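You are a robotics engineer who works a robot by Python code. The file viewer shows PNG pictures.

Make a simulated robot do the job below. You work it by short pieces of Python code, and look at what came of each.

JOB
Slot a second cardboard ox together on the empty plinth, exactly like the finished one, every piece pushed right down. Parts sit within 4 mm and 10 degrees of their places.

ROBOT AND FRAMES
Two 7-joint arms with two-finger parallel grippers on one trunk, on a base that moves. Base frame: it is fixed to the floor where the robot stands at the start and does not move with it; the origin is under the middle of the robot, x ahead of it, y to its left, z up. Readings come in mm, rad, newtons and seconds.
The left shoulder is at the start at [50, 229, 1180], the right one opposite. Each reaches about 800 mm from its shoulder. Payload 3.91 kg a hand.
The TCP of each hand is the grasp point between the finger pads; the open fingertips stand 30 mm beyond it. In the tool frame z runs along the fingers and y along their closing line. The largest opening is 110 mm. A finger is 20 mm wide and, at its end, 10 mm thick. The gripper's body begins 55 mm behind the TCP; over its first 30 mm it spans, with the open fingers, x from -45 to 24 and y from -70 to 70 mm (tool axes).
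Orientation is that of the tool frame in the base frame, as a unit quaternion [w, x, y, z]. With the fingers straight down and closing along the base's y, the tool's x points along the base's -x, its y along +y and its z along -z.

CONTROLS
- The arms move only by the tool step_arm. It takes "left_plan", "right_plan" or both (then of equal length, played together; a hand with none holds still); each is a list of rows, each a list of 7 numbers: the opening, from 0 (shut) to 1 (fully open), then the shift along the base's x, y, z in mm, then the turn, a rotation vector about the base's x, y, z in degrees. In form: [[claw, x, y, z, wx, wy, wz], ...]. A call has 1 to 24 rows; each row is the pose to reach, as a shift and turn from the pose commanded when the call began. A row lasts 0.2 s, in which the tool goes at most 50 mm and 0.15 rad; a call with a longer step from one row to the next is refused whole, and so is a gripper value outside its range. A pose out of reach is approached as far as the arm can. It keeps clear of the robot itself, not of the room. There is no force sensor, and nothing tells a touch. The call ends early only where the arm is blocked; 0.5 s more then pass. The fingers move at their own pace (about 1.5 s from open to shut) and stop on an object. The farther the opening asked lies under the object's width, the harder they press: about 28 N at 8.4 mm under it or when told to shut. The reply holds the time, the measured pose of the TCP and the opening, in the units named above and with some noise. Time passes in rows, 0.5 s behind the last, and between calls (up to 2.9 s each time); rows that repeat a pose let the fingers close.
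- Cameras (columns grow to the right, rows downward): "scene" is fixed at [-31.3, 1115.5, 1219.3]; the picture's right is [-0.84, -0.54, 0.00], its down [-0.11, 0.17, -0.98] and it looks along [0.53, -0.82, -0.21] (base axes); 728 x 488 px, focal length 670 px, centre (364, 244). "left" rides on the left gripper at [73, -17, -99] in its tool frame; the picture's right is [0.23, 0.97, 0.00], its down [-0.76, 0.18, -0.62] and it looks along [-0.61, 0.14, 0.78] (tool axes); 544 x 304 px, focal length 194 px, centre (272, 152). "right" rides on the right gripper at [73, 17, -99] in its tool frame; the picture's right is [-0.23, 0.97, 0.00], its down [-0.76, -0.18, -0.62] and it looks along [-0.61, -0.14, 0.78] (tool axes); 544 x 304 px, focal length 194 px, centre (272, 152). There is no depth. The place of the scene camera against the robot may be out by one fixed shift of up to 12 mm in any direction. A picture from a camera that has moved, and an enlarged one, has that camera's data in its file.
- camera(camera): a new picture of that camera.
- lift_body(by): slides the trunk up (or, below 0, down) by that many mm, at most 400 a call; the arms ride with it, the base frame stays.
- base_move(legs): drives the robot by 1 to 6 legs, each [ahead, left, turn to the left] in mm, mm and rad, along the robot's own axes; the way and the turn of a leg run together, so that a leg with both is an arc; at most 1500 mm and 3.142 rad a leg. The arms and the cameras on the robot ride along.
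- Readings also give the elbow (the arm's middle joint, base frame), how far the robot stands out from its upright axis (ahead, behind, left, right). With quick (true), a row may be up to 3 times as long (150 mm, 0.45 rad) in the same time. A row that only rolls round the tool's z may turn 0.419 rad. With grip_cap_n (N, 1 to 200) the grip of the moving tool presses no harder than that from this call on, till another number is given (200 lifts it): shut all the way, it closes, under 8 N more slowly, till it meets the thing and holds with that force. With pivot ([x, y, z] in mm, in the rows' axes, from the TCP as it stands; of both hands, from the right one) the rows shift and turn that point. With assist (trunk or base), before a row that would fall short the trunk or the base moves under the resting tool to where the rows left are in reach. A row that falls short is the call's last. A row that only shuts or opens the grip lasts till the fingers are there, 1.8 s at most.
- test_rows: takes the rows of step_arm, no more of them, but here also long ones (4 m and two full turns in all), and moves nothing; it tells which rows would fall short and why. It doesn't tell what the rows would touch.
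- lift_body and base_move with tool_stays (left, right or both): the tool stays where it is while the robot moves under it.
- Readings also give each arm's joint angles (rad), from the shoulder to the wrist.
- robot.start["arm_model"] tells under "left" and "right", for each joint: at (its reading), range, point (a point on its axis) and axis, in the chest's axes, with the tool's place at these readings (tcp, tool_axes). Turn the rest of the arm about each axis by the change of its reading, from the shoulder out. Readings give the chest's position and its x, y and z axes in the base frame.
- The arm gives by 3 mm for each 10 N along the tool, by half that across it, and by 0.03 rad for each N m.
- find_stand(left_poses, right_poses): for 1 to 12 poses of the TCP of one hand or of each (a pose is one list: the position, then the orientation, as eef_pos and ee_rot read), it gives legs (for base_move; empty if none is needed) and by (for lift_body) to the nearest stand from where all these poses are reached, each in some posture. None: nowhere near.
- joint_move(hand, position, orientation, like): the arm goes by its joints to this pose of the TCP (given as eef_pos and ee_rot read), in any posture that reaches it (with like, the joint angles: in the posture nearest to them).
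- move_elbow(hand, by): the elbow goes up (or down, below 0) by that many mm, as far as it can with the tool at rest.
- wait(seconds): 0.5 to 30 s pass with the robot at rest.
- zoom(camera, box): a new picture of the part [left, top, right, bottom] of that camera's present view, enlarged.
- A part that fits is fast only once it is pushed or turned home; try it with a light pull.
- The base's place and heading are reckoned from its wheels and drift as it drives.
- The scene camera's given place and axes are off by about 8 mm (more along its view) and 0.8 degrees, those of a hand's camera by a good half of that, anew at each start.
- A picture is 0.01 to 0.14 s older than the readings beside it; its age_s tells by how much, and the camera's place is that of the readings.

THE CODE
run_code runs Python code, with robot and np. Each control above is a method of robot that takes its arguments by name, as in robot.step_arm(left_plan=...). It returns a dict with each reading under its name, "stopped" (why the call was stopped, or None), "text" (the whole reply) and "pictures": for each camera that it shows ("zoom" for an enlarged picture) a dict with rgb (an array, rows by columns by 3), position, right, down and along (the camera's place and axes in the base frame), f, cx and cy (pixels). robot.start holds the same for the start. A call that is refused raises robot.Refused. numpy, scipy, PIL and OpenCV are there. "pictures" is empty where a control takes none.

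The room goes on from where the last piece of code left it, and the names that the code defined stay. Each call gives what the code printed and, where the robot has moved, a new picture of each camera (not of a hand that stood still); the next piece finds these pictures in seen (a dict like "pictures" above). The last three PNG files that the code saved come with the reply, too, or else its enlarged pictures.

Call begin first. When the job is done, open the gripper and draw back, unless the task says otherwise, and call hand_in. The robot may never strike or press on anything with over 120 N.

Request:
begin()

```text
The code runs in /workdir/runs/start0.
time: 0.0
left_eef_pos: [531.2, 164.6, 1081.6]
left_ee_rot: [0.001, -0.001, 1.0, 0.0]
left_gripper_width: 109.9
left_joint angles: [1.923, 0.539, -1.831, 1.398, -1.264, 1.552, -2.323]
left_elbow: [312.2, 372.1, 1269.9]
right_eef_pos: [388.0, -282.2, 1107.8]
right_ee_rot: [0.0, 0.0, 1.0, 0.0]
right_gripper_width: 109.8
right_joint angles: [-0.412, 2.295, 0.51, 2.005, -0.97, 1.299, -2.459]
right_elbow: [149.3, -454.3, 1369.0]
trunk travel left (down, up): [-400.0, 103.0]
robot x, y, heading: [-0.7, -3.9, 0.002]
stands out: [578.0, 295.0, 441.0, 530.0]
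chest position: [0.4, -0.2, 1179.0]
chest axes: [[1.0, 0.0, 0.0], [0.0, 1.0, 0.0], [0.0, 0.0, 1.0]]
at 0 s; pictures: scene, right, left
```

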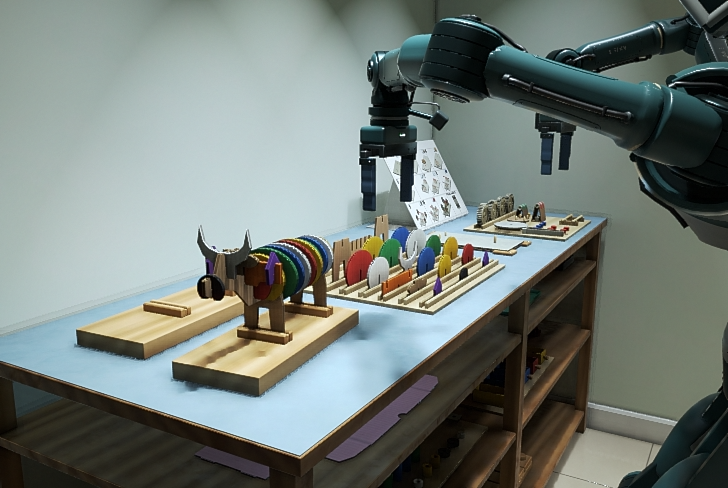

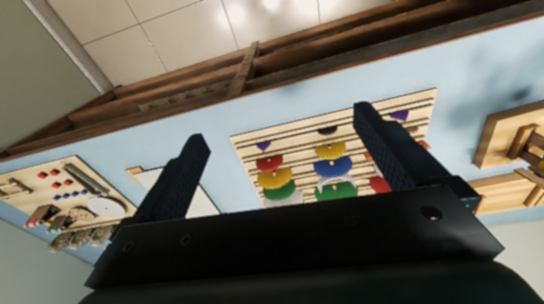

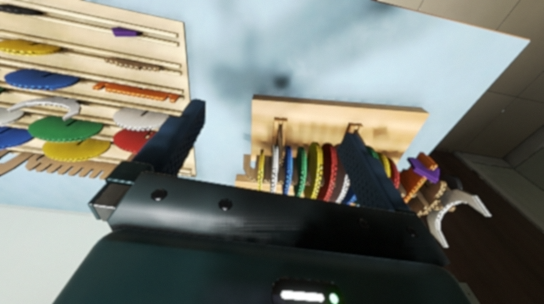

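```python
from PIL import Image
import json
def save(p,name):
    Image.fromarray(np.asarray(p['rgb']).astype(np.uint8)).save(name)
print({k:(v if k!='pictures' else list(v)) for k,v in robot.start.items()})
for i,b in enumerate([[180,205,370,345],[310,195,510,325],[370,130,490,240]]):
    r=robot.zoom(camera='scene',box=b)
    p=r['pictures']['zoom']; print({k:(v if k!='rgb' else v.shape) for k,v in p.items()})
    save(p,f'z{i}.png')
```

```text
{'stopped': None, 'text': 'time: 0.0\nleft_eef_pos: [531.2, 164.6, 1081.6]\nleft_ee_rot: [0.001, -0.001, 1.0, 0.0]\nleft_gripper_width: 109.9\nleft_joint angles: [1.923, 0.539, -1.831, 1.398, -1.264, 1.552, -2.323]\nleft_elbow: [312.2, 372.1, 1269.9]\nright_eef_pos: [388.0, -282.2, 1107.8]\nright_ee_rot: [0.0, 0.0, 1.0, 0.0]\nright_gripper_width: 109.8\nright_joint angles: [-0.412, 2.295, 0.51, 2.005, -0.97, 1.299, -2.459]\nright_elbow: [149.3, -454.3, 1369.0]\ntrunk travel left (down, up): [-400.0, 103.0]\nrobot x, y, heading: [-0.7, -3.9, 0.002]\nstands out: [578.0, 295.0, 441.0, 530.0]\nchest position: [0.4, -0.2, 1179.0]\nchest axes: [[1.0, 0.0, 0.0], [0.0, 1.0, 0.0], [0.0, 0.0, 1.0]]', 'time': 0.0, 'left_eef_pos': [531.2, 164.6, 1081.6], 'left_ee_rot': [0.001, -0.001, 1.0, 0.0], 'left_gripper_width': 109.9, 'left_joint angles': [1.923, 0.539, -1.831, 1.398, -1.264, 1.552, -2.323], 'left_elbow': [312.2, 372.1, 1269.9], 'right_eef_pos': [388.0, -282.2, 1107.8], 'right_ee_rot': [0.0, 0.0, 1.0, 0.0], 'right_gripper_width': 109.8, 'right_joint angles': [-0.412, 2.295, 0.51, 2.005, -0.97, 1.299, -2.459], 'right_elbow': [149.3, -454.3, 1369.0], 'trunk travel left (down, up)': [-400.0, 103.0], 'robot x, y, heading': [-0.7, -3.9, 0.002], 'stands out': [578.0, 295.0, 441.0, 530.0], 'chest position': [0.4, -0.2, 1179.0], 'chest axes':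 [[1.0, 0.0, 0.0], [0.0, 1.0, 0.0], [0.0, 0.0, 1.0]], 'pictures': ['scene', 'right', 'left'], 'arm_model': {'left': {'at': [1.92318, 0.53878, -1.8305, 1.39818, -1.26327, 1.55212, -2.32321], 'range': [[-1.15192, 2.96706], [-0.40143, 2.56563], [-2.56563, 2.56563], [0.03491, 2.51327], [-2.86234, 2.86234], [-2.00713, 2.00713], [-3.00197, 3.00197]], 'point': [[50.0, 164.6, 0.0], [50.0, 229.0, 0.0], [124.9, 276.7, 27.5], [310.8, 371.5, 90.4], [390.5, 314.4, 94.8], [530.0, 165.7, 91.1], [530.1, 165.7, 36.1]], 'axis': [[0.0, -1.0, 0.0], [-0.3451, 0.0, 0.9386], [-0.8056, -0.5131, -0.2962], [0.2098, 0.2205, -0.9526], [-0.6842, 0.7291, 0.018], [0.7292, 0.6843, 0.0011], [-0.0013, -0.0003, 1.0]], 'slides': [False, False, False, False, False, False, False], 'tcp': [530.3, 165.7, -98.9], 'tool_axes': [[-1.0, -0.0011, -0.0013], [-0.0011, 1.0, 0.0003], [0.0013, 0.0003, -1.0]]}, 'right': {'at': [-0.41225, 2.29476, 0.50946, 2.00469, -0.96988, 1.2987, -2.45865], 'range': [[-1.15192, 2.96706], [-0.40143, 2.56563], [-2.56563, 2.56563], [0.03491, 2.51327], [-2.86234, 2.86234], [-2.00713, 2.00713], [-3.00197, 3.00197]], 'point': [[50.0, -164.6, 0.0], [50.0, -229.0, 0.0], [74.7, -298.7, 56.4], [151.2, -454.8, 187.8], [235.7, -407.3, 172.9], [388.1, -283.2, 118.2], [388.1, -283.2, 63.2]], 'axis': [[0.0, -1.0, 0.0], [-0.9163, 0.0, 0.4006], [0.2653, -0.7492, 0.6069], [-0.1849, 0.5782, 0.7946], [0.7471, 0.6081, -0.2686], [-0.6312, 0.7756, 0.0003], [0.0, 0.0004, -1.0]], 'slides': [False, False, False, False, False, False, False], 'tcp': [388.1, -283.2, -71.8], 'tool_axes': [[-1.0, -0.0002, 0.0], [-0.0002, 1.0, 0.0004], [0.0, 0.0004, -1.0]]}}}
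{'position': array([ -31.3, 1115.5, 1219.3]), 'right': array([-0.8388, -0.5445,  0.    ]), 'down': array([-0.1124,  0.1732, -0.9784]), 'along': array([ 0.5328, -0.8207, -0.2065]), 'f': 2336.8, 'cx': 674.2, 'cy': 135.9, 'age_s': 0.046, 'rgb': (488, 728, 3)}
{'position': array([ -31.3, 1115.5, 1219.3]), 'right': array([-0.8388, -0.5445,  0.    ]), 'down': array([-0.1124,  0.1732, -0.9784]), 'along': array([ 0.5328, -0.8207, -0.2065]), 'f': 2440.2, 'cx': 196.6, 'cy': 185.8, 'age_s': 0.046, 'rgb': (488, 728, 3)}
{'position': array([ -31.3, 1115.5, 1219.3]), 'right': array([-0.8388, -0.5445,  0.    ]), 'down': array([-0.1124,  0.1732, -0.9784]), 'along': array([ 0.5328, -0.8207, -0.2065]), 'f': 2974.1, 'cx': 71.2, 'cy': 505.7, 'age_s': 0.046, 'rgb': (488, 728, 3)}
at 0 s; pictures: z0.png, z1.png, z2.png
```

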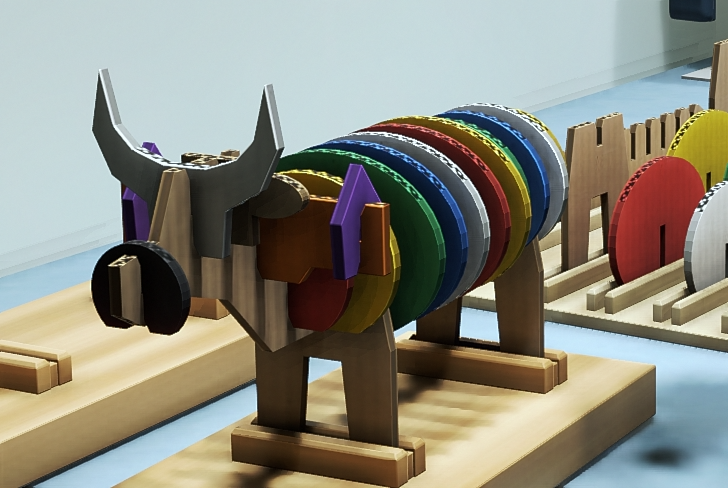

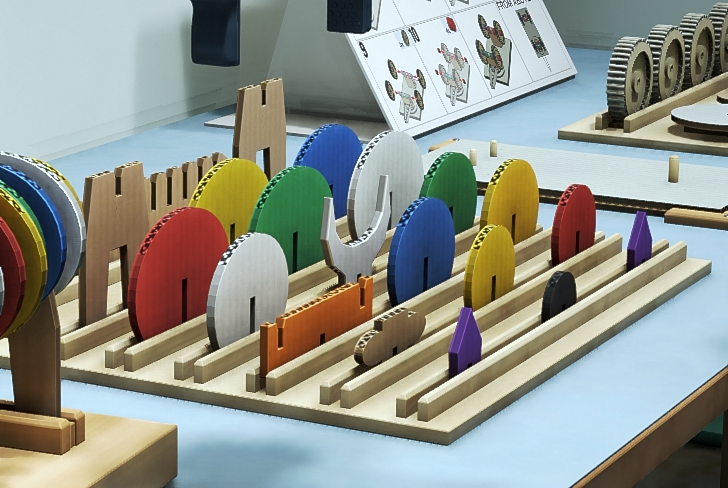

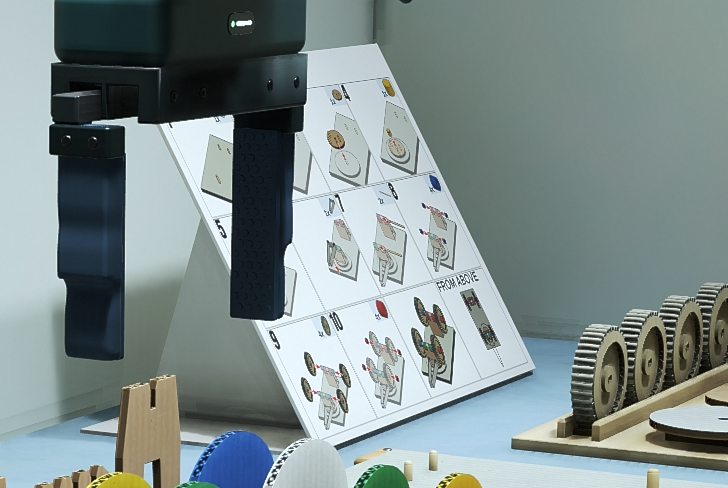

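```python
from scipy.spatial.transform import Rotation as Rot
import cv2, time
def ray(p,u,v):
    d=np.array(p['along'])+np.array(p['right'])*(u-p['cx'])/p['f']+np.array(p['down'])*(v-p['cy'])/p['f']
    return np.array(p['position'],float), d/np.linalg.norm(d)
def onplane(p,u,v,val,ax=2):
    o,d=ray(p,u,v); return o+d*(val-o[ax])/d[ax]
def proj(p,X):
    X=np.asarray(X,float)-np.array(p['position']); z=X@np.array(p['along'])
    return np.stack([p['cx']+p['f']*(X@np.array(p['right']))/z, p['cy']+p['f']*(X@np.array(p['down']))/z],-1)
def tri(obs):
    A=np.zeros((3,3));b=np.zeros(3);rs=[]
    for p,u,v in obs:
        o,d=ray(p,u,v);M=np.eye(3)-np.outer(d,d);A+=M;b+=M@o;rs.append((o,M))
    X=np.linalg.solve(A,b)
    return X,[round(float(np.linalg.norm(M@(X-o))),1) for o,M in rs]
np.set_printoptions(precision=1,suppress=True)
P={}
def zm(cam,box,name):
    r=robot.zoom(camera=cam,box=[float(b) for b in box]); p=r['pictures']['zoom']; P[name]=p; save(p,name+'.png'); return p
S0=robot.start['pictures']['scene'];L0=robot.start['pictures']['left'];R0=robot.start['pictures']['right']
print({k:(v if k!='rgb' else v.shape) for k,v in L0.items()})
p=zm('left',[0,0,220,200],'a'); print({k:(v if k!='rgb' else v.shape) for k,v in p.items()})
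zm('left',[230,80,500,250],'b')
zm('right',[220,70,450,210],'c')
print(tri([(S0,302,458),(L0,529,40)]))
print(tri([(S0,433,311),(L0,184,21),(R0,437,89)]))
print(tri([(S0,504,265),(R0,231,136)]))
print(tri([(S0,259,378),(L0,428,111)]))
print(tri([(S0,358,311),(L0,253,99),(R0,487,115)]))
```

```text
{'position': array([ 457.5,  148.8, 1179.1]), 'right': array([-0.2,  1. , -0. ]), 'down': array([0.8, 0.2, 0.6]), 'along': array([ 0.6,  0.1, -0.8]), 'f': 194.1, 'cx': 272.0, 'cy': 152.0, 'age_s': 0.019, 'rgb': (304, 544, 3)}
{'position': array([ 457.5,  148.8, 1179.1]), 'right': array([-0.2,  1. , -0. ]), 'down': array([0.8, 0.2, 0.6]), 'along': array([ 0.6,  0.1, -0.8]), 'f': 295.1, 'cx': 413.4, 'cy': 231.0, 'age_s': 0.019, 'rgb': (304, 544, 3)}
(array([413.9, 564.8, 819.9]), [2.3, 2.3])
(array([521.5,  22.4, 830.2]), [2.2, 7.8, 6.6])
(array([ 547.8, -417. ,  826.1]), [5.2, 5.2])
(array([555.3, 471.7, 849. ]), [2.7, 2.7])
(array([611.2, 141.7, 840.4]), [8.2, 7.1, 8.4])
at 0 s; pictures: a.png, b.png, c.png
```

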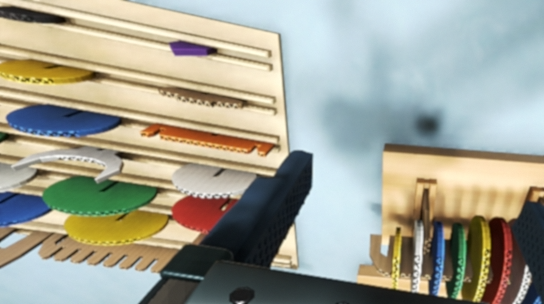

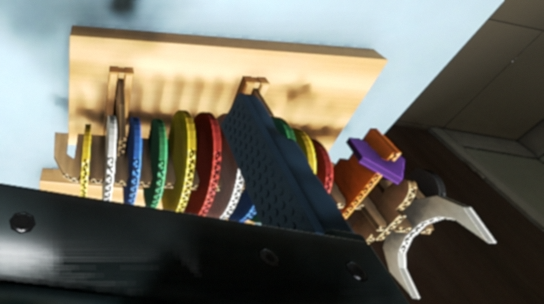

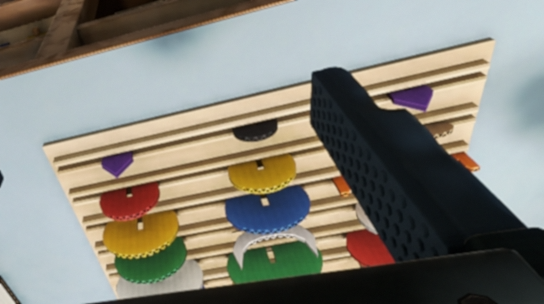

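```python
SZ={'scene':(728,488),'left':(544,304),'right':(544,304)}
def mosaic(cam,box,k,name=None):
    W,H=SZ[cam]; w,h=W/k,H/k
    nx=int(np.ceil((box[2]-box[0])/w-1e-6)); ny=int(np.ceil((box[3]-box[1])/h-1e-6))
    tiles=[]
    for j in range(ny):
        for i in range(nx):
            l=min(box[0]+i*w,W-w); t=min(box[1]+j*h,H-h)
            tiles.append(robot.zoom(camera=cam,box=[float(l),float(t),float(l+w),float(t+h)])['pictures']['zoom'])
    p0=tiles[0]; f=p0['f']
    f0={'scene':670.,'left':194.1,'right':194.1}[cam]; kk=f/f0
    OW=int(round((box[2]-box[0])*kk)); OH=int(round((box[3]-box[1])*kk))
    cx=(W/2-box[0])*kk; cy=(H/2-box[1])*kk
    out=np.zeros((OH,OW,3),np.uint8)
    for p in tiles:
        s=f/p['f']
        M=np.array([[s,0,cx-s*p['cx']+0.5*s-0.5],[0,s,cy-s*p['cy']+0.5*s-0.5]])
        im=cv2.warpAffine(np.asarray(p['rgb']).astype(np.uint8),M,(OW,OH),flags=cv2.INTER_LINEAR,borderMode=cv2.BORDER_REPLICATE)
        m=cv2.warpAffine(np.ones((H,W),np.uint8),M,(OW,OH),flags=cv2.INTER_NEAREST)
        m=cv2.dilate(m,np.ones((3,3),np.uint8))&((m>0)|(out.sum(2)==0))
        out[m>0]=im[m>0]
    q=dict(rgb=out,position=np.mean([p['position'] for p in tiles],0),right=p0['right'],down=p0['down'],along=p0['along'],f=f,cx=cx,cy=cy)
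    if name: P[name]=q; save(q,name+'.png')
    return q
t=time.time()
q=mosaic('scene',[60,200,424,400],4,'s1');print(time.time()-t,q['f'],q['rgb'].shape)
q=mosaic('scene',[290,200,532,330],6,'s2');print(time.time()-t,q['f'],q['rgb'].shape)
q=mosaic('scene',[185,215,345,350],6,'s3');print(time.time()-t,q['f'],q['rgb'].shape)
```

```text
4.117539167404175 2681.5 (800, 1457, 3)
8.213580131530762 4023.4 (781, 1453, 3)
11.593447923660278 4023.4 (811, 961, 3)
at 0 s; pictures: s1.png, s2.png, s3.png
```

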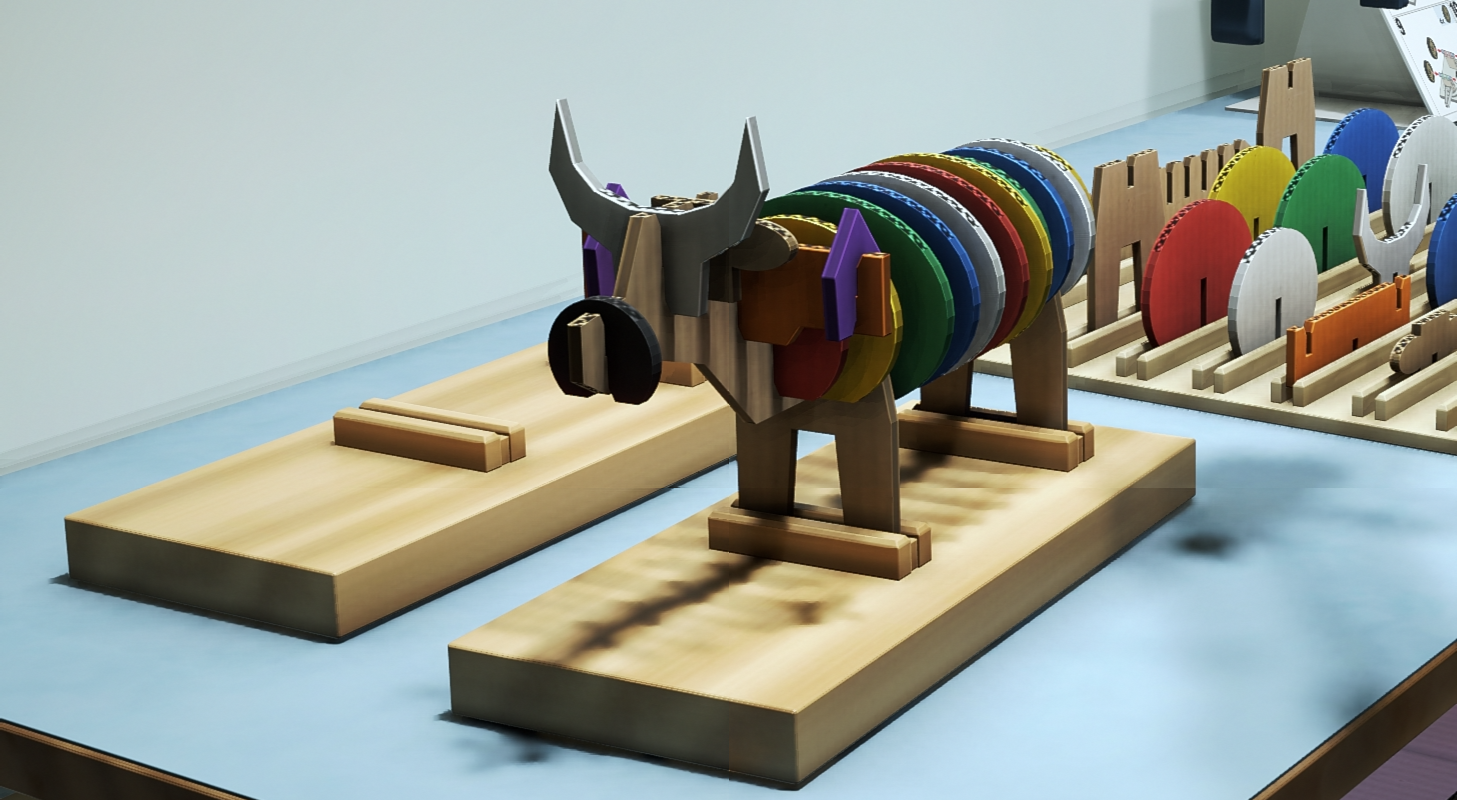

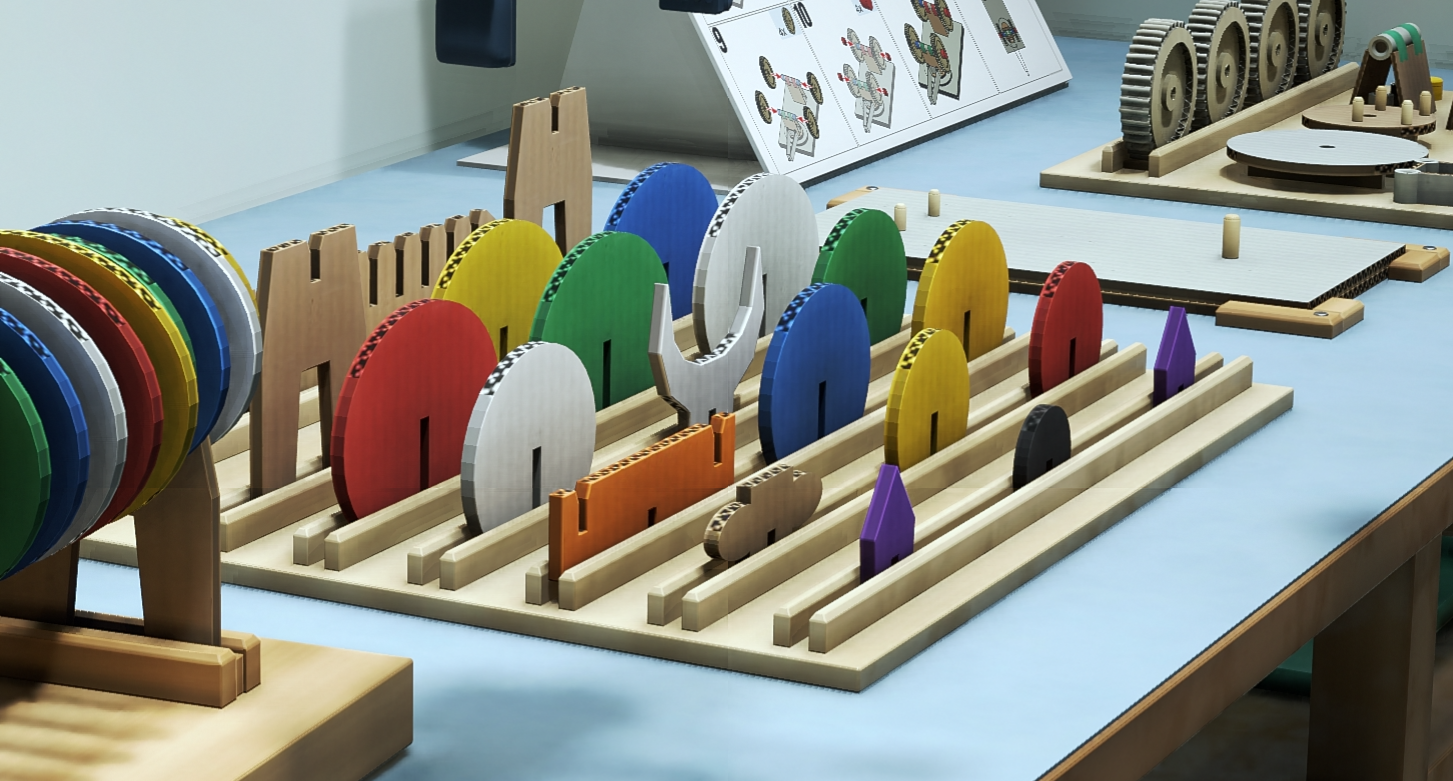

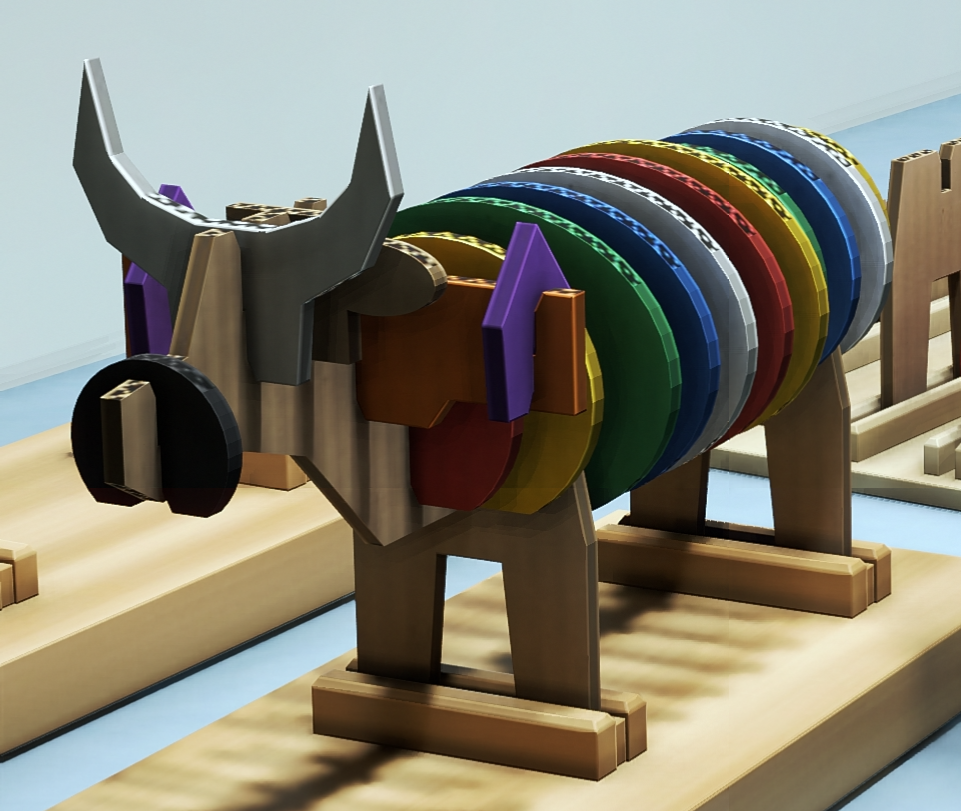

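```python
s1,s2,s3=P['s1'],P['s2'],P['s3']
for n,(u,v) in dict(f1=(449,647),f2=(797,713),f3=(1195,439),e1=(65,519),e2=(336,575)).items(): print(n,onplane(s1,u,v,850))
for n,(u,v) in dict(f2=(797,787),e2=(338,642),t=(1457,641),t2=(1252,800),t3=(0,719),t4=(250,800)).items(): print(n,onplane(s1,u,v,820))
for n,(u,v) in dict(r1=(860,672),r2=(1293,388),r3=(80,540)).items(): print(n,onplane(s2,u,v,828))
for n,(u,v) in dict(g1=(500,471),g2=(333,443),g3=(900,580),g4=(710,551),g5=(1065,472)).items(): print(n,onplane(s1,u,v,850))
for n,(u,v) in dict(a=(818,651),b=(690,631),c=(566,611),d=(448,590),e=(333,571),f=(226,552)).items(): print(n,onplane(s2,u,v,828))
print(robot.find_stand(left_poses=[[790,300,980,0,0,1,0]])['text'])
print(robot.find_stand(left_poses=[[860,-300,920,0,0.7071,0.7071,0]])['text'])
print(robot.find_stand(left_poses=[[790,300,980,0,0,1,0],[860,-100,920,0,0.7071,0.7071,0]])['text'])
q=mosaic('scene',[364,0,728,488],2,'s4')
```

```text
f1 [703.9 496.2 850. ]
f2 [557.5 472.3 850. ]
f3 [614.1 139.4 850. ]
e1 [947.2 486.6 850. ]
e2 [799.1 469.2 850. ]
f2 [562.4 468.3 820. ]
e2 [804.6 466.2 820. ]
t [433.8 224.3 820. ]
t2 [424.5 391.1 820. ]
t3 [847.7 584.  820. ]
t4 [712.8 578.3 820. ]
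r1 [525.3  15.3 828. ]
r2 [ 551.6 -422.9  828. ]
r3 [828.4  29.1 828. ]
g1 [844.2 344.1 850. ]
g2 [938.5 357.1 850. ]
g3 [610.4 353.4 850. ]
g4 [695.5 369.3 850. ]
g5 [635.6 210.3 850. ]
a [546.9   2.9 828. ]
b [592.4   6.3 828. ]
c [638.4   9.2 828. ]
d [684.9  10.1 828. ]
e [730.8  12.4 828. ]
f [775.8  13.3 828. ]
legs: [[75.0, 150.0, 0.0], [0.0, 0.0, -1.047]]
by: 0.0
legs: [[150.0, -300.0, 0.0], [0.0, 0.0, -1.047]]
by: 0.0
legs: [[75.0, -75.0, 0.0], [0.0, 0.0, -1.047]]
by: 0.0
at 0 s; pictures: scene, s4.png
```

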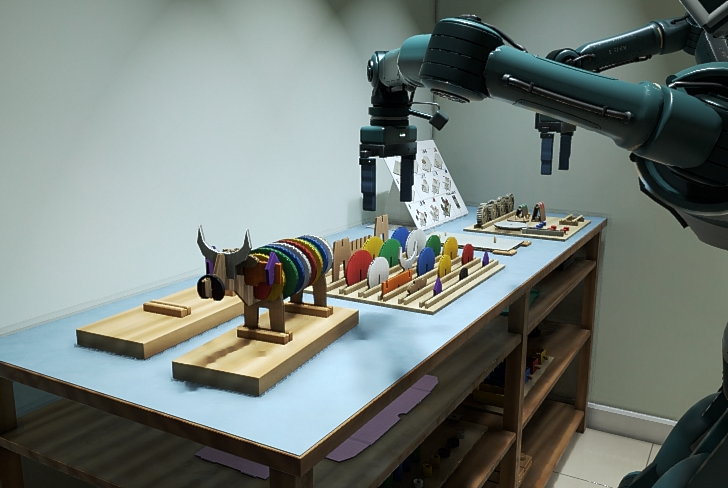

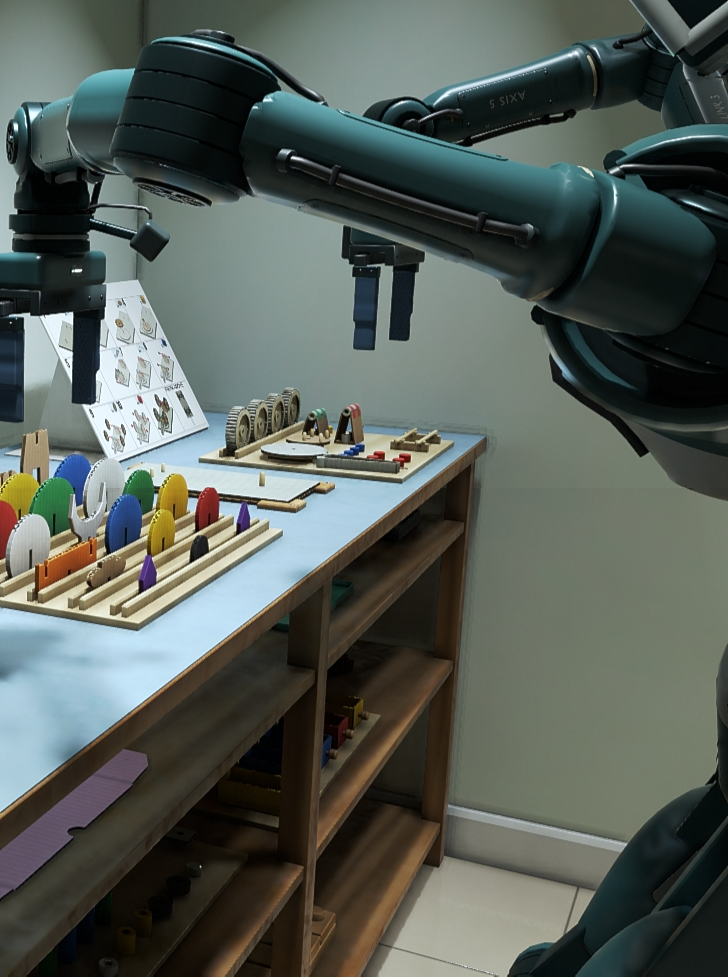

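```python
np.set_printoptions(precision=3,suppress=True)
for i in range(4):
    t=time.time(); r=robot.camera(camera='left'); p=r['pictures']['left']
    print(time.time()-t,[k for k in r],p['position'],p['along'],p['right'],r.get('left_eef_pos'),r.get('left_ee_rot'))
for i in range(4):
    t=time.time(); r=robot.wait(seconds=0.5)
    print(time.time()-t,r['time'],r['left_eef_pos'],r['left_ee_rot'],r['left_gripper_width'],r['left_joint angles'],r['robot x, y, heading'],r['chest position'])
for i in range(3):
    p=robot.zoom(camera='left',box=[0,0,136,76])['pictures']['zoom']; print(p['position'],p['along'],p['f'],p['cx'],p['cy'])
print(robot.test_rows(left_plan=[[1,100,0,0,0,0,0],[1,200,0,0,0,0,0]])['text'])
```

```text
0.6882774829864502 ['stopped', 'text', 'taken', 'pictures'] [ 457.5  148.8 1179.1] [ 0.608  0.142 -0.781] [-0.228  0.974 -0.   ] None None
0.433765172958374 ['stopped', 'text', 'taken', 'pictures'] [ 457.5  148.8 1179.1] [ 0.608  0.142 -0.781] [-0.228  0.974 -0.   ] None None
0.39125728607177734 ['stopped', 'text', 'taken', 'pictures'] [ 457.5  148.8 1179.1] [ 0.608  0.142 -0.781] [-0.228  0.974 -0.   ] None None
0.40393662452697754 ['stopped', 'text', 'taken', 'pictures'] [ 457.5  148.8 1179.1] [ 0.608  0.142 -0.781] [-0.228  0.974 -0.   ] None None
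0.31736135482788086 0.5 [531.2, 164.7, 1081.7] [0.001, -0.001, 1.0, 0.0] 109.9 [1.923, 0.539, -1.831, 1.398, -1.264, 1.552, -2.323] [-0.7, -3.9, 0.002] [0.4, -0.2, 1179.0]
0.29003143310546875 1.0 [531.2, 164.7, 1081.6] [0.001, -0.001, 1.0, 0.0] 109.9 [1.923, 0.539, -1.831, 1.398, -1.264, 1.552, -2.323] [-0.7, -3.9, 0.002] [0.4, -0.2, 1179.0]
0.2940957546234131 1.5 [531.2, 164.6, 1081.6] [0.001, -0.001, 1.0, 0.0] 109.9 [1.923, 0.539, -1.831, 1.398, -1.264, 1.552, -2.323] [-0.7, -3.9, 0.002] [0.4, -0.2, 1179.0]
0.24660658836364746 2.0 [531.2, 164.6, 1081.6] [0.001, -0.001, 1.0, 0.0] 109.9 [1.923, 0.539, -1.831, 1.398, -1.264, 1.552, -2.323] [-0.7, -3.9, 0.002] [0.4, -0.2, 1179.0]
[ 457.5  148.8 1179.2] [ 0.608  0.142 -0.781] 776.5 1088.0 608.0
[ 457.5  148.8 1179.2] [ 0.608  0.142 -0.781] 776.5 1088.0 608.0
[ 457.5  148.8 1179.2] [ 0.608  0.142 -0.781] 776.5 1088.0 608.0
left hand would fall short: row 2 (row 2: the arm is stretched; short by 78.0 mm and 0.0 rad; no clear posture reaches the last pose from here; it does with the base 200.0 mm ahead and 0.0 to the left; with assist the robot looks for a place from which the rows are in reach)
at 2 s; pictures: scene, 034_zoom.png, 035_zoom.png, 036_zoom.png
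```

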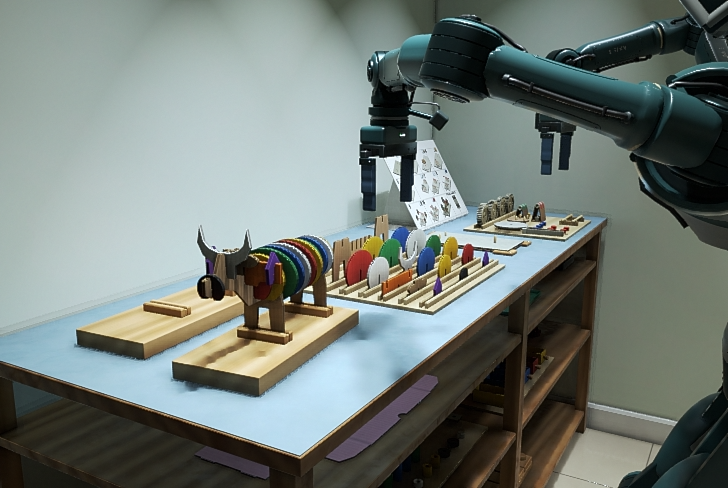

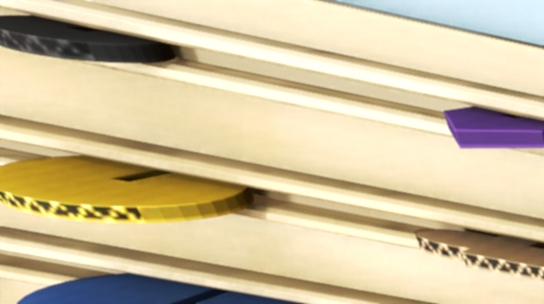

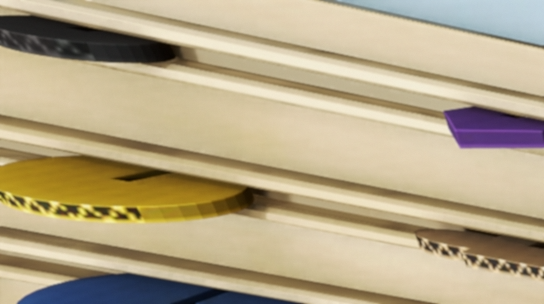

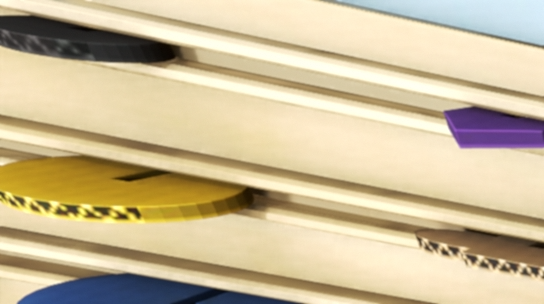

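```python
def q2R(q): return Rot.from_quat([q[1],q[2],q[3],q[0]]).as_matrix()
def R2q(R):
    x,y,z,w=Rot.from_matrix(R).as_quat(); return [float(w),float(x),float(y),float(z)]
def Rz(a): return Rot.from_euler('z',a,degrees=True).as_matrix()
def Ry(a): return Rot.from_euler('y',a,degrees=True).as_matrix()
def Rx(a): return Rot.from_euler('x',a,degrees=True).as_matrix()
RD=np.diag([-1.,1,-1])
LAST={'r':robot.wait(seconds=0.5)}
CMD={}; GR={'left':1.0,'right':1.0}
def meas(h,r=None):
    r=r or LAST['r']; return np.array(r[h+'_eef_pos'],float),q2R(r[h+'_ee_rot'])
def sync(h): CMD[h]=meas(h)
for h in ('left','right'): sync(h)
def rows_to(h,wps,g=None,vs=40.,ws=7.):
    p0,R0=CMD[h]; rows=[]; pp,RR=p0,R0; g=GR[h] if g is None else g
    for p,R in wps:
        p=np.array(p,float); R=RR if R is None else R
        rv=Rot.from_matrix(R@RR.T).as_rotvec()
        n=max(1,int(np.ceil(max(np.linalg.norm(p-pp)/vs,np.degrees(np.linalg.norm(rv))/ws)-1e-6)))
        for i in range(1,n+1):
            rows.append((pp+(p-pp)*i/n,Rot.from_rotvec(rv*i/n).as_matrix()@RR))
        pp,RR=p,R
    return rows,g
def mkplan(base,rows,g):
    return [[float(g)]+[float(x) for x in (p-base[0])]+[float(x) for x in Rot.from_matrix(R@base[1].T).as_rotvec(degrees=True)] for p,R in rows]
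def path(h,wps,g=None,vs=40.,ws=7.,hold=0,quiet=False,**kw):
    rows,g=rows_to(h,wps,g,vs,ws); rows+=[rows[-1]]*hold; GR[h]=g
    while rows:
        ch,rows=rows[:24],rows[24:]
        r=robot.step_arm(**{h+'_plan':mkplan(CMD[h],ch,g)},**kw); LAST['r']=r
        if r['stopped']:
            print('STOPPED',r['stopped'],r['text']); sync(h); raise RuntimeError('stopped')
        CMD[h]=ch[-1]
    p,R=meas(h)
    if not quiet: print(h,'at',p,'err',np.round(p-CMD[h][0],1),'rot err',np.round(Rot.from_matrix(R@CMD[h][1].T).as_rotvec(degrees=True),2),'w',r[h+'_gripper_width'])
    return r
def go(h,p,R=None,**kw): return path(h,[(p,R)],**kw)
def test(h,wps):
    rows,g=rows_to(h,wps,None,1e4,170)
    return robot.test_rows(**{h+'_plan':mkplan(CMD[h],rows,g)})['text']
print(test('right',[([370,-400,1150],Ry(50)@RD)]))
r=go('right',[370,-400,1150],Ry(50)@RD)
print(r['text'])
q=mosaic('right',[0,0,544,304],2,'a')
```

```text
right hand would fall short: row 1 (row 1: joint 6, 7 at its end (1 is at the shoulder); short by 13.0 mm and 0.087 rad; another posture of the arm reaches the last pose; with assist the robot looks for a place from which the rows are in reach)
right at [ 373.8 -388.8 1145.8] err [ 3.8 11.2 -4.2] rot err [ 0.06 -5.23 -0.15] w 109.8
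time: 4.3
left_eef_pos: [530.4, 166.2, 1081.0]
left_ee_rot: [0.001, -0.001, 1.0, 0.0]
left_gripper_width: 109.9
left_joint angles: [1.925, 0.539, -1.831, 1.398, -1.262, 1.553, -2.323]
left_elbow: [312.2, 372.1, 1269.9]
right_eef_pos: [373.8, -388.8, 1145.8]
right_ee_rot: [-0.381, 0.001, 0.925, 0.001]
right_gripper_width: 109.8
right_joint angles: [-0.663, 2.491, 0.298, 1.386, -0.637, 2.014, -3.007]
right_elbow: [218.9, -409.8, 1364.8]
right hand out of reach, approached as far as the arm can: row 8 (row 8: joint 6, 7 at its end (1 is at the shoulder); short by 13.0 mm and 0.087 rad)
right joints allow a turn about the tool's z of: [5.934, 0.0]
trunk travel left (down, up): [-400.0, 103.0]
robot x, y, heading: [-0.7, -3.9, 0.002]
stands out: [578.0, 295.0, 442.0, 479.0]
chest position: [-0.1, -0.1, 1179.6]
chest axes: [[1.0, 0.0, -0.0001], [0.0, 1.0, -0.0005], [0.0001, 0.0005, 1.0]]
at 4 s; pictures: scene, right, a.png
```

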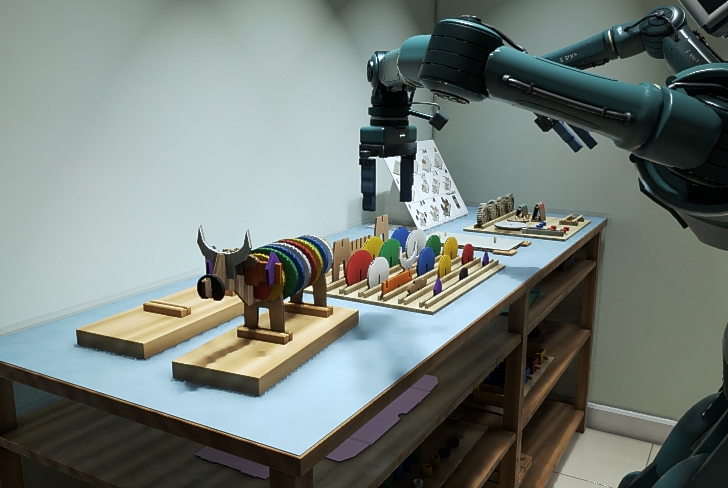

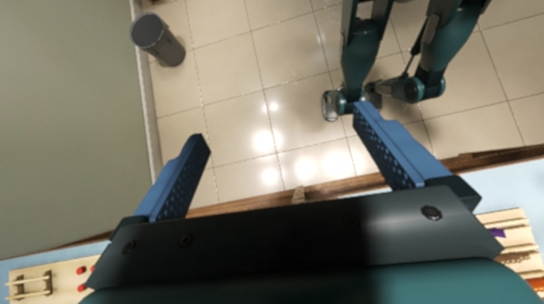

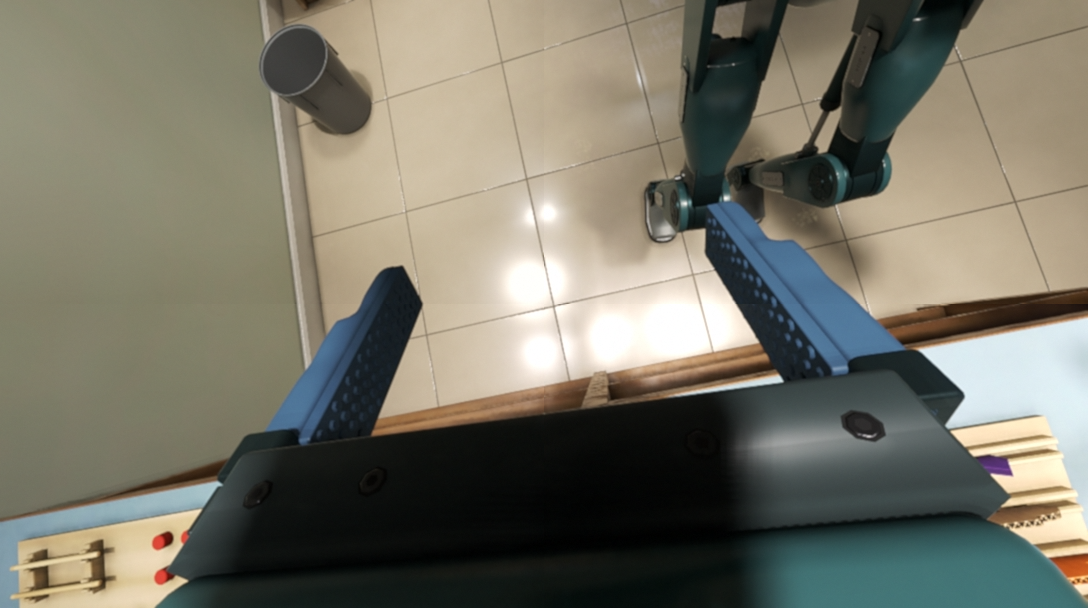

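```python
np.set_printoptions(precision=1,suppress=True)
sync('right');sync('left')
a=P['a']
for z in (350,400,450,500,550): print(z,onplane(a,700,203,z),onplane(a,855,175,z),onplane(a,672,205,z),onplane(a,890,172,z),onplane(a,850,203,z))
print(onplane(a,660,240,0),onplane(a,650,185,0),onplane(a,330,120,0),onplane(a,305,250,0))
AM=robot.start['arm_model']
def fk(h,q,full=False):
    m=AM[h]; R=np.eye(3); t=np.zeros(3); pts=[];axs=[]
    for i in range(7):
        ax=np.array(m['axis'][i]); ax=ax/np.linalg.norm(ax); p=np.array(m['point'][i])
        pts.append(R@p+t); axs.append(R@ax)
        Ri=Rot.from_rotvec(ax*(q[i]-m['at'][i])).as_matrix()
        t=t+R@(p-Ri@p); R=R@Ri
    T=R@np.array(m['tcp'])+t; RR=R@np.array(m['tool_axes']).T
    return (T,RR,np.array(pts),np.array(axs)) if full else (T,RR)
r=LAST['r']
print(fk('right',r['right_joint angles']),r['chest position'],meas('right'))
print(fk('left',np.zeros(7),True))
r=go('right',[330,-420,1080],Ry(40)@RD)
q=mosaic('right',[272,0,544,152],4,'b')
```

```text
350 [ 115.7 -102.7  350. ] [126.6 224.8 350. ] [ 106.4 -164.3  350. ] [136.1 292.2 350. ] [185.7 200.4 350. ]
400 [ 130.8 -117.3  400. ] [141.1 192.3 400. ] [ 122.  -175.6  400. ] [150.1 256.1 400. ] [196.9 169.3 400. ]
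450 [ 145.8 -132.   450. ] [155.5 159.8 450. ] [ 137.5 -186.9  450. ] [164.  219.9 450. ] [208.2 138.2 450. ]
500 [ 160.9 -146.6  500. ] [170.  127.4 500. ] [ 153.1 -198.1  500. ] [177.9 183.8 500. ] [219.4 107.  500. ]
550 [ 175.9 -161.2  550. ] [184.4  94.9 550. ] [ 168.6 -209.4  550. ] [191.9 147.7 550. ] [230.6  75.9 550. ]
[ 102.7 -144.7    0. ] [ -83.9 -139.8    0. ] [ -613.8 -1249.1     0. ] [ -128.8 -1407.7     0. ]
(array([ 373.3, -388.6,  -33. ]), array([[-0.7,  0. , -0.7],
       [ 0. ,  1. ,  0. ],
       [ 0.7,  0. , -0.7]])) [-0.1, -0.1, 1179.6] (array([ 373.8, -388.8, 1145.8]), array([[-0.7,  0. , -0.7],
       [ 0. ,  1. ,  0. ],
       [ 0.7,  0. , -0.7]]))
(array([  49.9,  229.1, -800. ]), array([[-1.,  0., -0.],
       [ 0.,  1.,  0.],
       [ 0.,  0., -1.]]), array([[  50. ,  164.6,    0. ],
       [  50. ,  229. ,    0. ],
       [  50. ,  229. ,  -93. ],
       [  69.9,  229. , -310. ],
       [  49.9,  229.1, -406.1],
       [  49.9,  229.1, -610. ],
       [  49.9,  229.1, -665. ]]), array([[ 0., -1.,  0.],
       [ 1.,  0., -0.],
       [ 0., -0.,  1.],
       [-0., -1., -0.],
       [ 0., -0.,  1.],
       [ 0., -1., -0.],
       [ 0., -0.,  1.]]))
right at [ 329.5 -421.6 1081.7] err [-0.5 -1.6  1.7] rot err [ 0.1  0.2 -0. ] w 109.8
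at 5 s; pictures: scene, right, b.png
```

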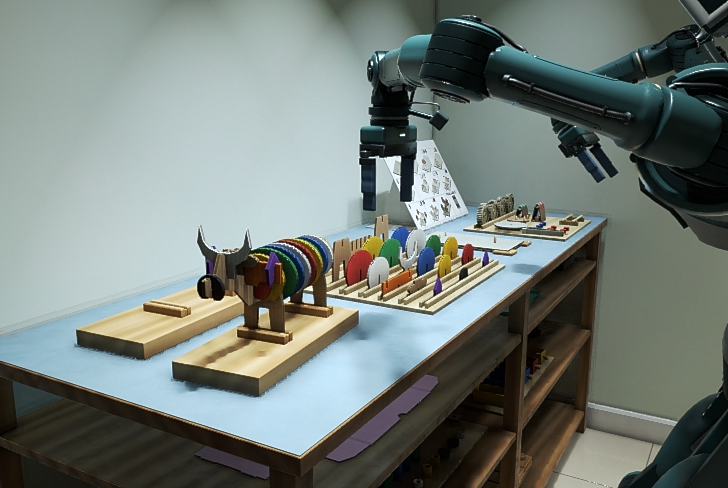

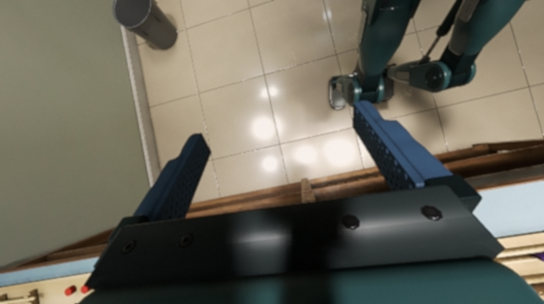

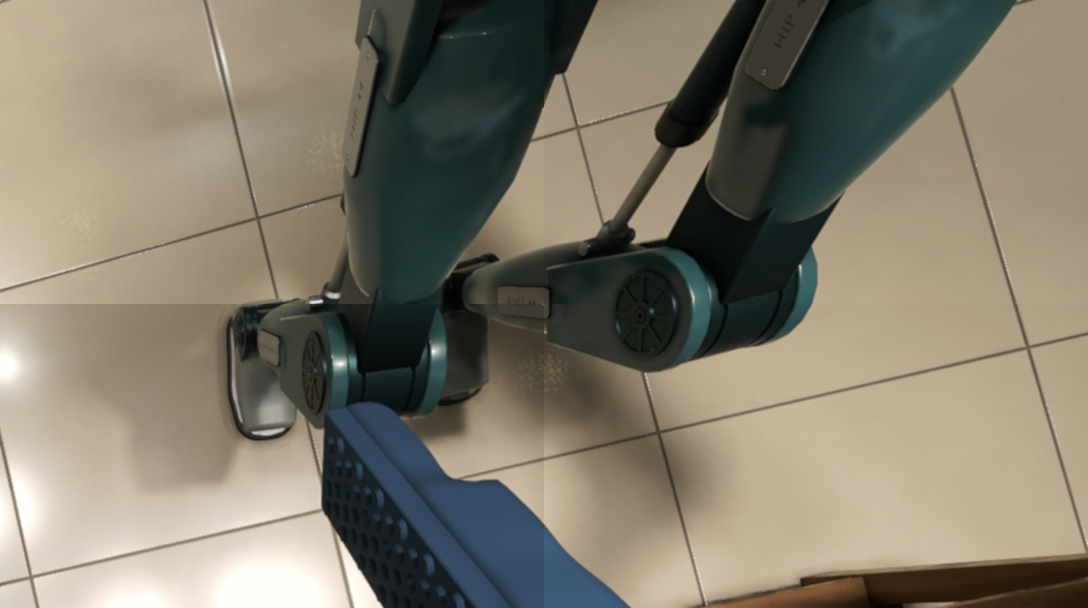

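```python
a=P['a'];b=P['b']
print(tri([(a,822,181),(b,640,314)]),tri([(a,674,203),(b,313,371)]))
from scipy.optimize import least_squares
# fast FK/IK
def _rot(ax,a):
    K=np.array([[0,-ax[2],ax[1]],[ax[2],0,-ax[0]],[-ax[1],ax[0],0]]); return np.eye(3)+np.sin(a)*K+(1-np.cos(a))*K@K
MD={h:dict(ax=[np.array(x)/np.linalg.norm(x) for x in AM[h]['axis']],pt=[np.array(x) for x in AM[h]['point']],at=np.array(AM[h]['at']),lo=np.array(AM[h]['range'])[:,0],hi=np.array(AM[h]['range'])[:,1],tcp=np.array(AM[h]['tcp']),TA=np.array(AM[h]['tool_axes']).T) for h in ('left','right')}
def fk(h,q,full=False):
    m=MD[h]; R=np.eye(3); t=np.zeros(3); pts=[];axs=[]
    for i in range(7):
        p=m['pt'][i]; pts.append(R@p+t); axs.append(R@m['ax'][i])
        Ri=_rot(m['ax'][i],q[i]-m['at'][i]); t=t+R@(p-Ri@p); R=R@Ri
    T=R@m['tcp']+t; RR=R@m['TA']
    return (T,RR,np.array(pts),np.array(axs)) if full else (T,RR)
def ik(h,p,R,q0,it=60,marg=0.08):
    m=MD[h]; q=np.array(q0,float); lo=m['lo']+marg; hi=m['hi']-marg; mid=(lo+hi)/2
    for k in range(it):
        T,RR,pts,axs=fk(h,q,True)
        e=np.r_[(p-T)/300,Rot.from_matrix(R@RR.T).as_rotvec()]
        if np.linalg.norm(e)<1e-3: return q,True
        J=np.vstack([np.cross(axs,T-pts).T/300,axs.T])
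        n=np.linalg.norm(e); e=e*min(1,0.5/n)
        W=np.ones(7)
        for _ in range(2):
            Jw=J*W; dq=W*(Jw.T@np.linalg.solve(Jw@Jw.T+1e-3*np.eye(6),e))
            bad=((q<=lo+1e-6)&(dq<0))|((q>=hi-1e-6)&(dq>0))
            if not bad.any(): break
            W[bad]=0
        q=np.clip(q+dq,lo,hi)
    return q,False
rng=np.random.default_rng(0)
def iks(h,p,R,n=8,marg=0.08):
    m=MD[h];out=[]
    for i in range(n):
        q,ok=ik(h,p,R,rng.uniform(m['lo'],m['hi']),marg=marg)
        if ok: out.append(q)
    return out
def tochest(st,p,R):
    x,y,th,z=st; Z=Rz(-th); return Z@(np.array(p,float)-[x,y,z]),Z@R
T=dict(legfar=([850,-330,950],90),spine=([835,-120,900],90),r6=([790,-50,930],90),r1a=([560,-60,870],90),r1c=([575,-370,870],90),r3=([650,-50,900],90),head=([865,450,1000],0),tail=([905,150,980],0),midp=([890,300,1080],0))
for h,st in [('left',(150,50,-70,1230)),('left',(150,0,-50,1230)),('left',(190,60,-90,1230)),('right',(150,60,70,1230)),('right',(190,60,90,1230))]:
    print(h,st)
    for n,(p,yaw) in T.items():
        s=[]
        for yy in (yaw,yaw+180):
            pc,Rc=tochest(st,p,Rz(yy)@RD); qs=iks(h,pc,Rc,6); s.append(len(qs))
        w=pc+[0,0,190]-np.array([50,229 if h=='left' else -229,0])
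        print('  ',n,s,round(np.linalg.norm(w)))
```

```text
(array([141.9, 123.6, 409.5]), [0.1, 0.1]) (array([ 154.2, -196.8,  508.8]), [1.7, 1.7])
left (150, 50, -70, 1230)
   legfar [0, 0] 629
   spine [3, 4] 515
   r6 [5, 2] 442
   r1a [3, 5] 284
   r1c [6, 3] 519
   r3 [4, 4] 329
   head [4, 5] 609
   tail [6, 6] 531
   midp [2, 4] 554
left (150, 0, -50, 1230)
   legfar [0, 0] 666
   spine [3, 2] 548
   r6 [5, 2] 474
   r1a [3, 2] 314
   r1c [2, 3] 553
   r3 [1, 5] 361
   head [0, 0] 613
   tail [4, 4] 552
   midp [3, 4] 567
left (190, 60, -90, 1230)
   legfar [5, 4] 556
   spine [6, 4] 458
   r6 [4, 5] 392
   r1a [0, 0] 232
   r1c [5, 3] 445
   r3 [4, 6] 277
   head [0, 0] 628
   tail [5, 3] 509
   midp [4, 2] 555
right (150, 60, 70, 1230)
   legfar [4, 6] 596
   spine [6, 5] 497
   r6 [5, 5] 430
   r1a [5, 4] 261
   r1c [2, 5] 474
   r3 [5, 4] 312
   head [0, 0] 642
   tail [4, 6] 540
   midp [5, 4] 577
right (190, 60, 90, 1230)
   legfar [0, 0] 622
   spine [5, 6] 496
   r6 [4, 5] 419
   r1a [3, 2] 279
   r1c [5, 3] 533
   r3 [4, 5] 314
   head [5, 4] 562
   tail [6, 5] 491
   midp [6, 5] 509
at 5 s; pictures: none, as the robot has not moved
```

```python
r=go('right',[300,-330,1080],Ry(10)@RD)
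r=robot.lift_body(by=100); LAST['r']=r; print(r['text'])
r=robot.base_move(legs=[[0,0,-np.radians(82)]]); LAST['r']=r; print(r['text'])
sync('left');sync('right')
```

```text
right at [ 300.1 -330.8 1079.8] err [ 0.1 -0.8 -0.2] rot err [-0.2 -0.   0.2] w 109.8
time: 8.7
left_eef_pos: [530.8, 165.7, 1179.7]
left_ee_rot: [0.0, -0.001, 1.0, 0.0]
left_gripper_width: 109.9
left_joint angles: [1.925, 0.538, -1.829, 1.396, -1.262, 1.555, -2.325]
left_elbow: [309.7, 370.9, 1367.2]
right_eef_pos: [299.1, -330.2, 1180.4]
right_ee_rot: [-0.088, -0.002, 0.996, -0.002]
right_gripper_width: 109.8
right_joint angles: [-0.147, 2.065, 0.248, 2.197, -1.016, 1.494, -2.484]
right_elbow: [91.2, -501.9, 1423.3]
trunk travel left (down, up): [-500.0, 3.0]
robot x, y, heading: [-0.7, -3.9, 0.002]
stands out: [579.0, 295.0, 441.0, 574.0]
chest position: [0.4, -0.4, 1277.2]
chest axes: [[1.0, 0.0, -0.0003], [0.0, 1.0, 0.0], [0.0003, 0.0, 1.0]]
time: 12.8
left_eef_pos: [219.8, -510.4, 1180.8]
left_ee_rot: [0.0, 0.669, 0.743, 0.0]
left_gripper_width: 109.9
left_joint angles: [1.927, 0.538, -1.829, 1.395, -1.262, 1.557, -2.325]
left_elbow: [403.5, -268.5, 1370.3]
right_eef_pos: [-297.4, -332.5, 1181.3]
right_ee_rot: [-0.066, 0.666, 0.741, 0.058]
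right_gripper_width: 109.8
right_joint angles: [-0.147, 2.065, 0.248, 2.196, -1.016, 1.494, -2.485]
right_elbow: [-489.5, -140.8, 1423.3]
trunk travel left (down, up): [-498.0, 5.0]
robot x, y, heading: [-3.3, 1.5, -1.465]
stands out: [578.0, 295.0, 441.0, 574.0]
chest position: [0.3, -0.4, 1277.3]
chest axes: [[0.1034, -0.9946, 0.0], [0.9946, 0.1034, -0.0001], [0.0001, 0.0, 1.0]]
at 13 s; pictures: scene, right, left
```

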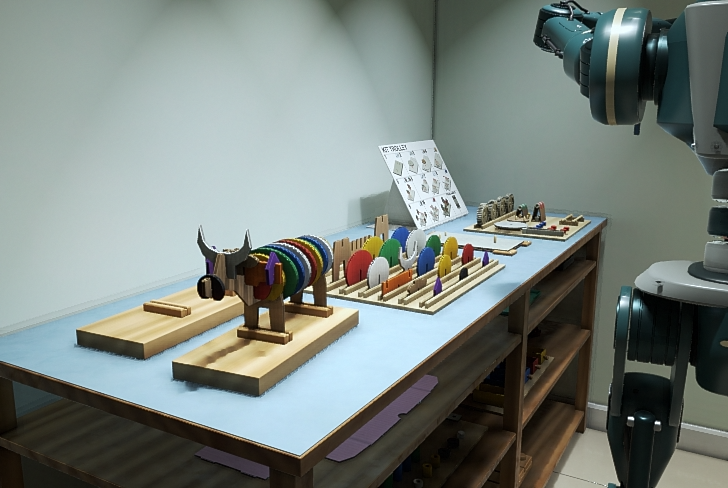

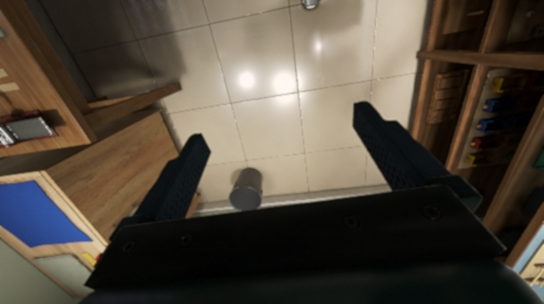

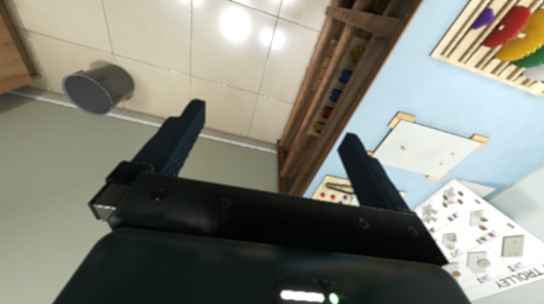

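```python
def basepose():
    r=LAST['r']; A=np.array(r['chest axes']); return np.array(r['chest position']),np.arctan2(A[0][1],A[0][0])
def drive(x,y,dth=0.,**kw):
    c,th=basepose(); d=np.array([x,y])-c[:2]
    r=robot.base_move(legs=[[float(d[0]*np.cos(th)+d[1]*np.sin(th)),float(-d[0]*np.sin(th)+d[1]*np.cos(th)),float(dth)]],**kw); LAST['r']=r
    sync('left');sync('right'); print(r['stopped'],r['robot x, y, heading'],r['chest position'],np.degrees(basepose()[1])); return r
print(LAST['r']['chest axes'],np.degrees(basepose()[1]))
r=drive(130,80)
q=mosaic('scene',[364,244,728,488],3,'a')
```

```text
[[0.1034, -0.9946, 0.0], [0.9946, 0.1034, -0.0001], [0.0001, 0.0, 1.0]] -84.06477234240822
None [125.8, 81.7, -1.468] [126.1, 81.9, 1277.1] -83.98439629036747
at 15 s; pictures: scene, right, left, a.png
```

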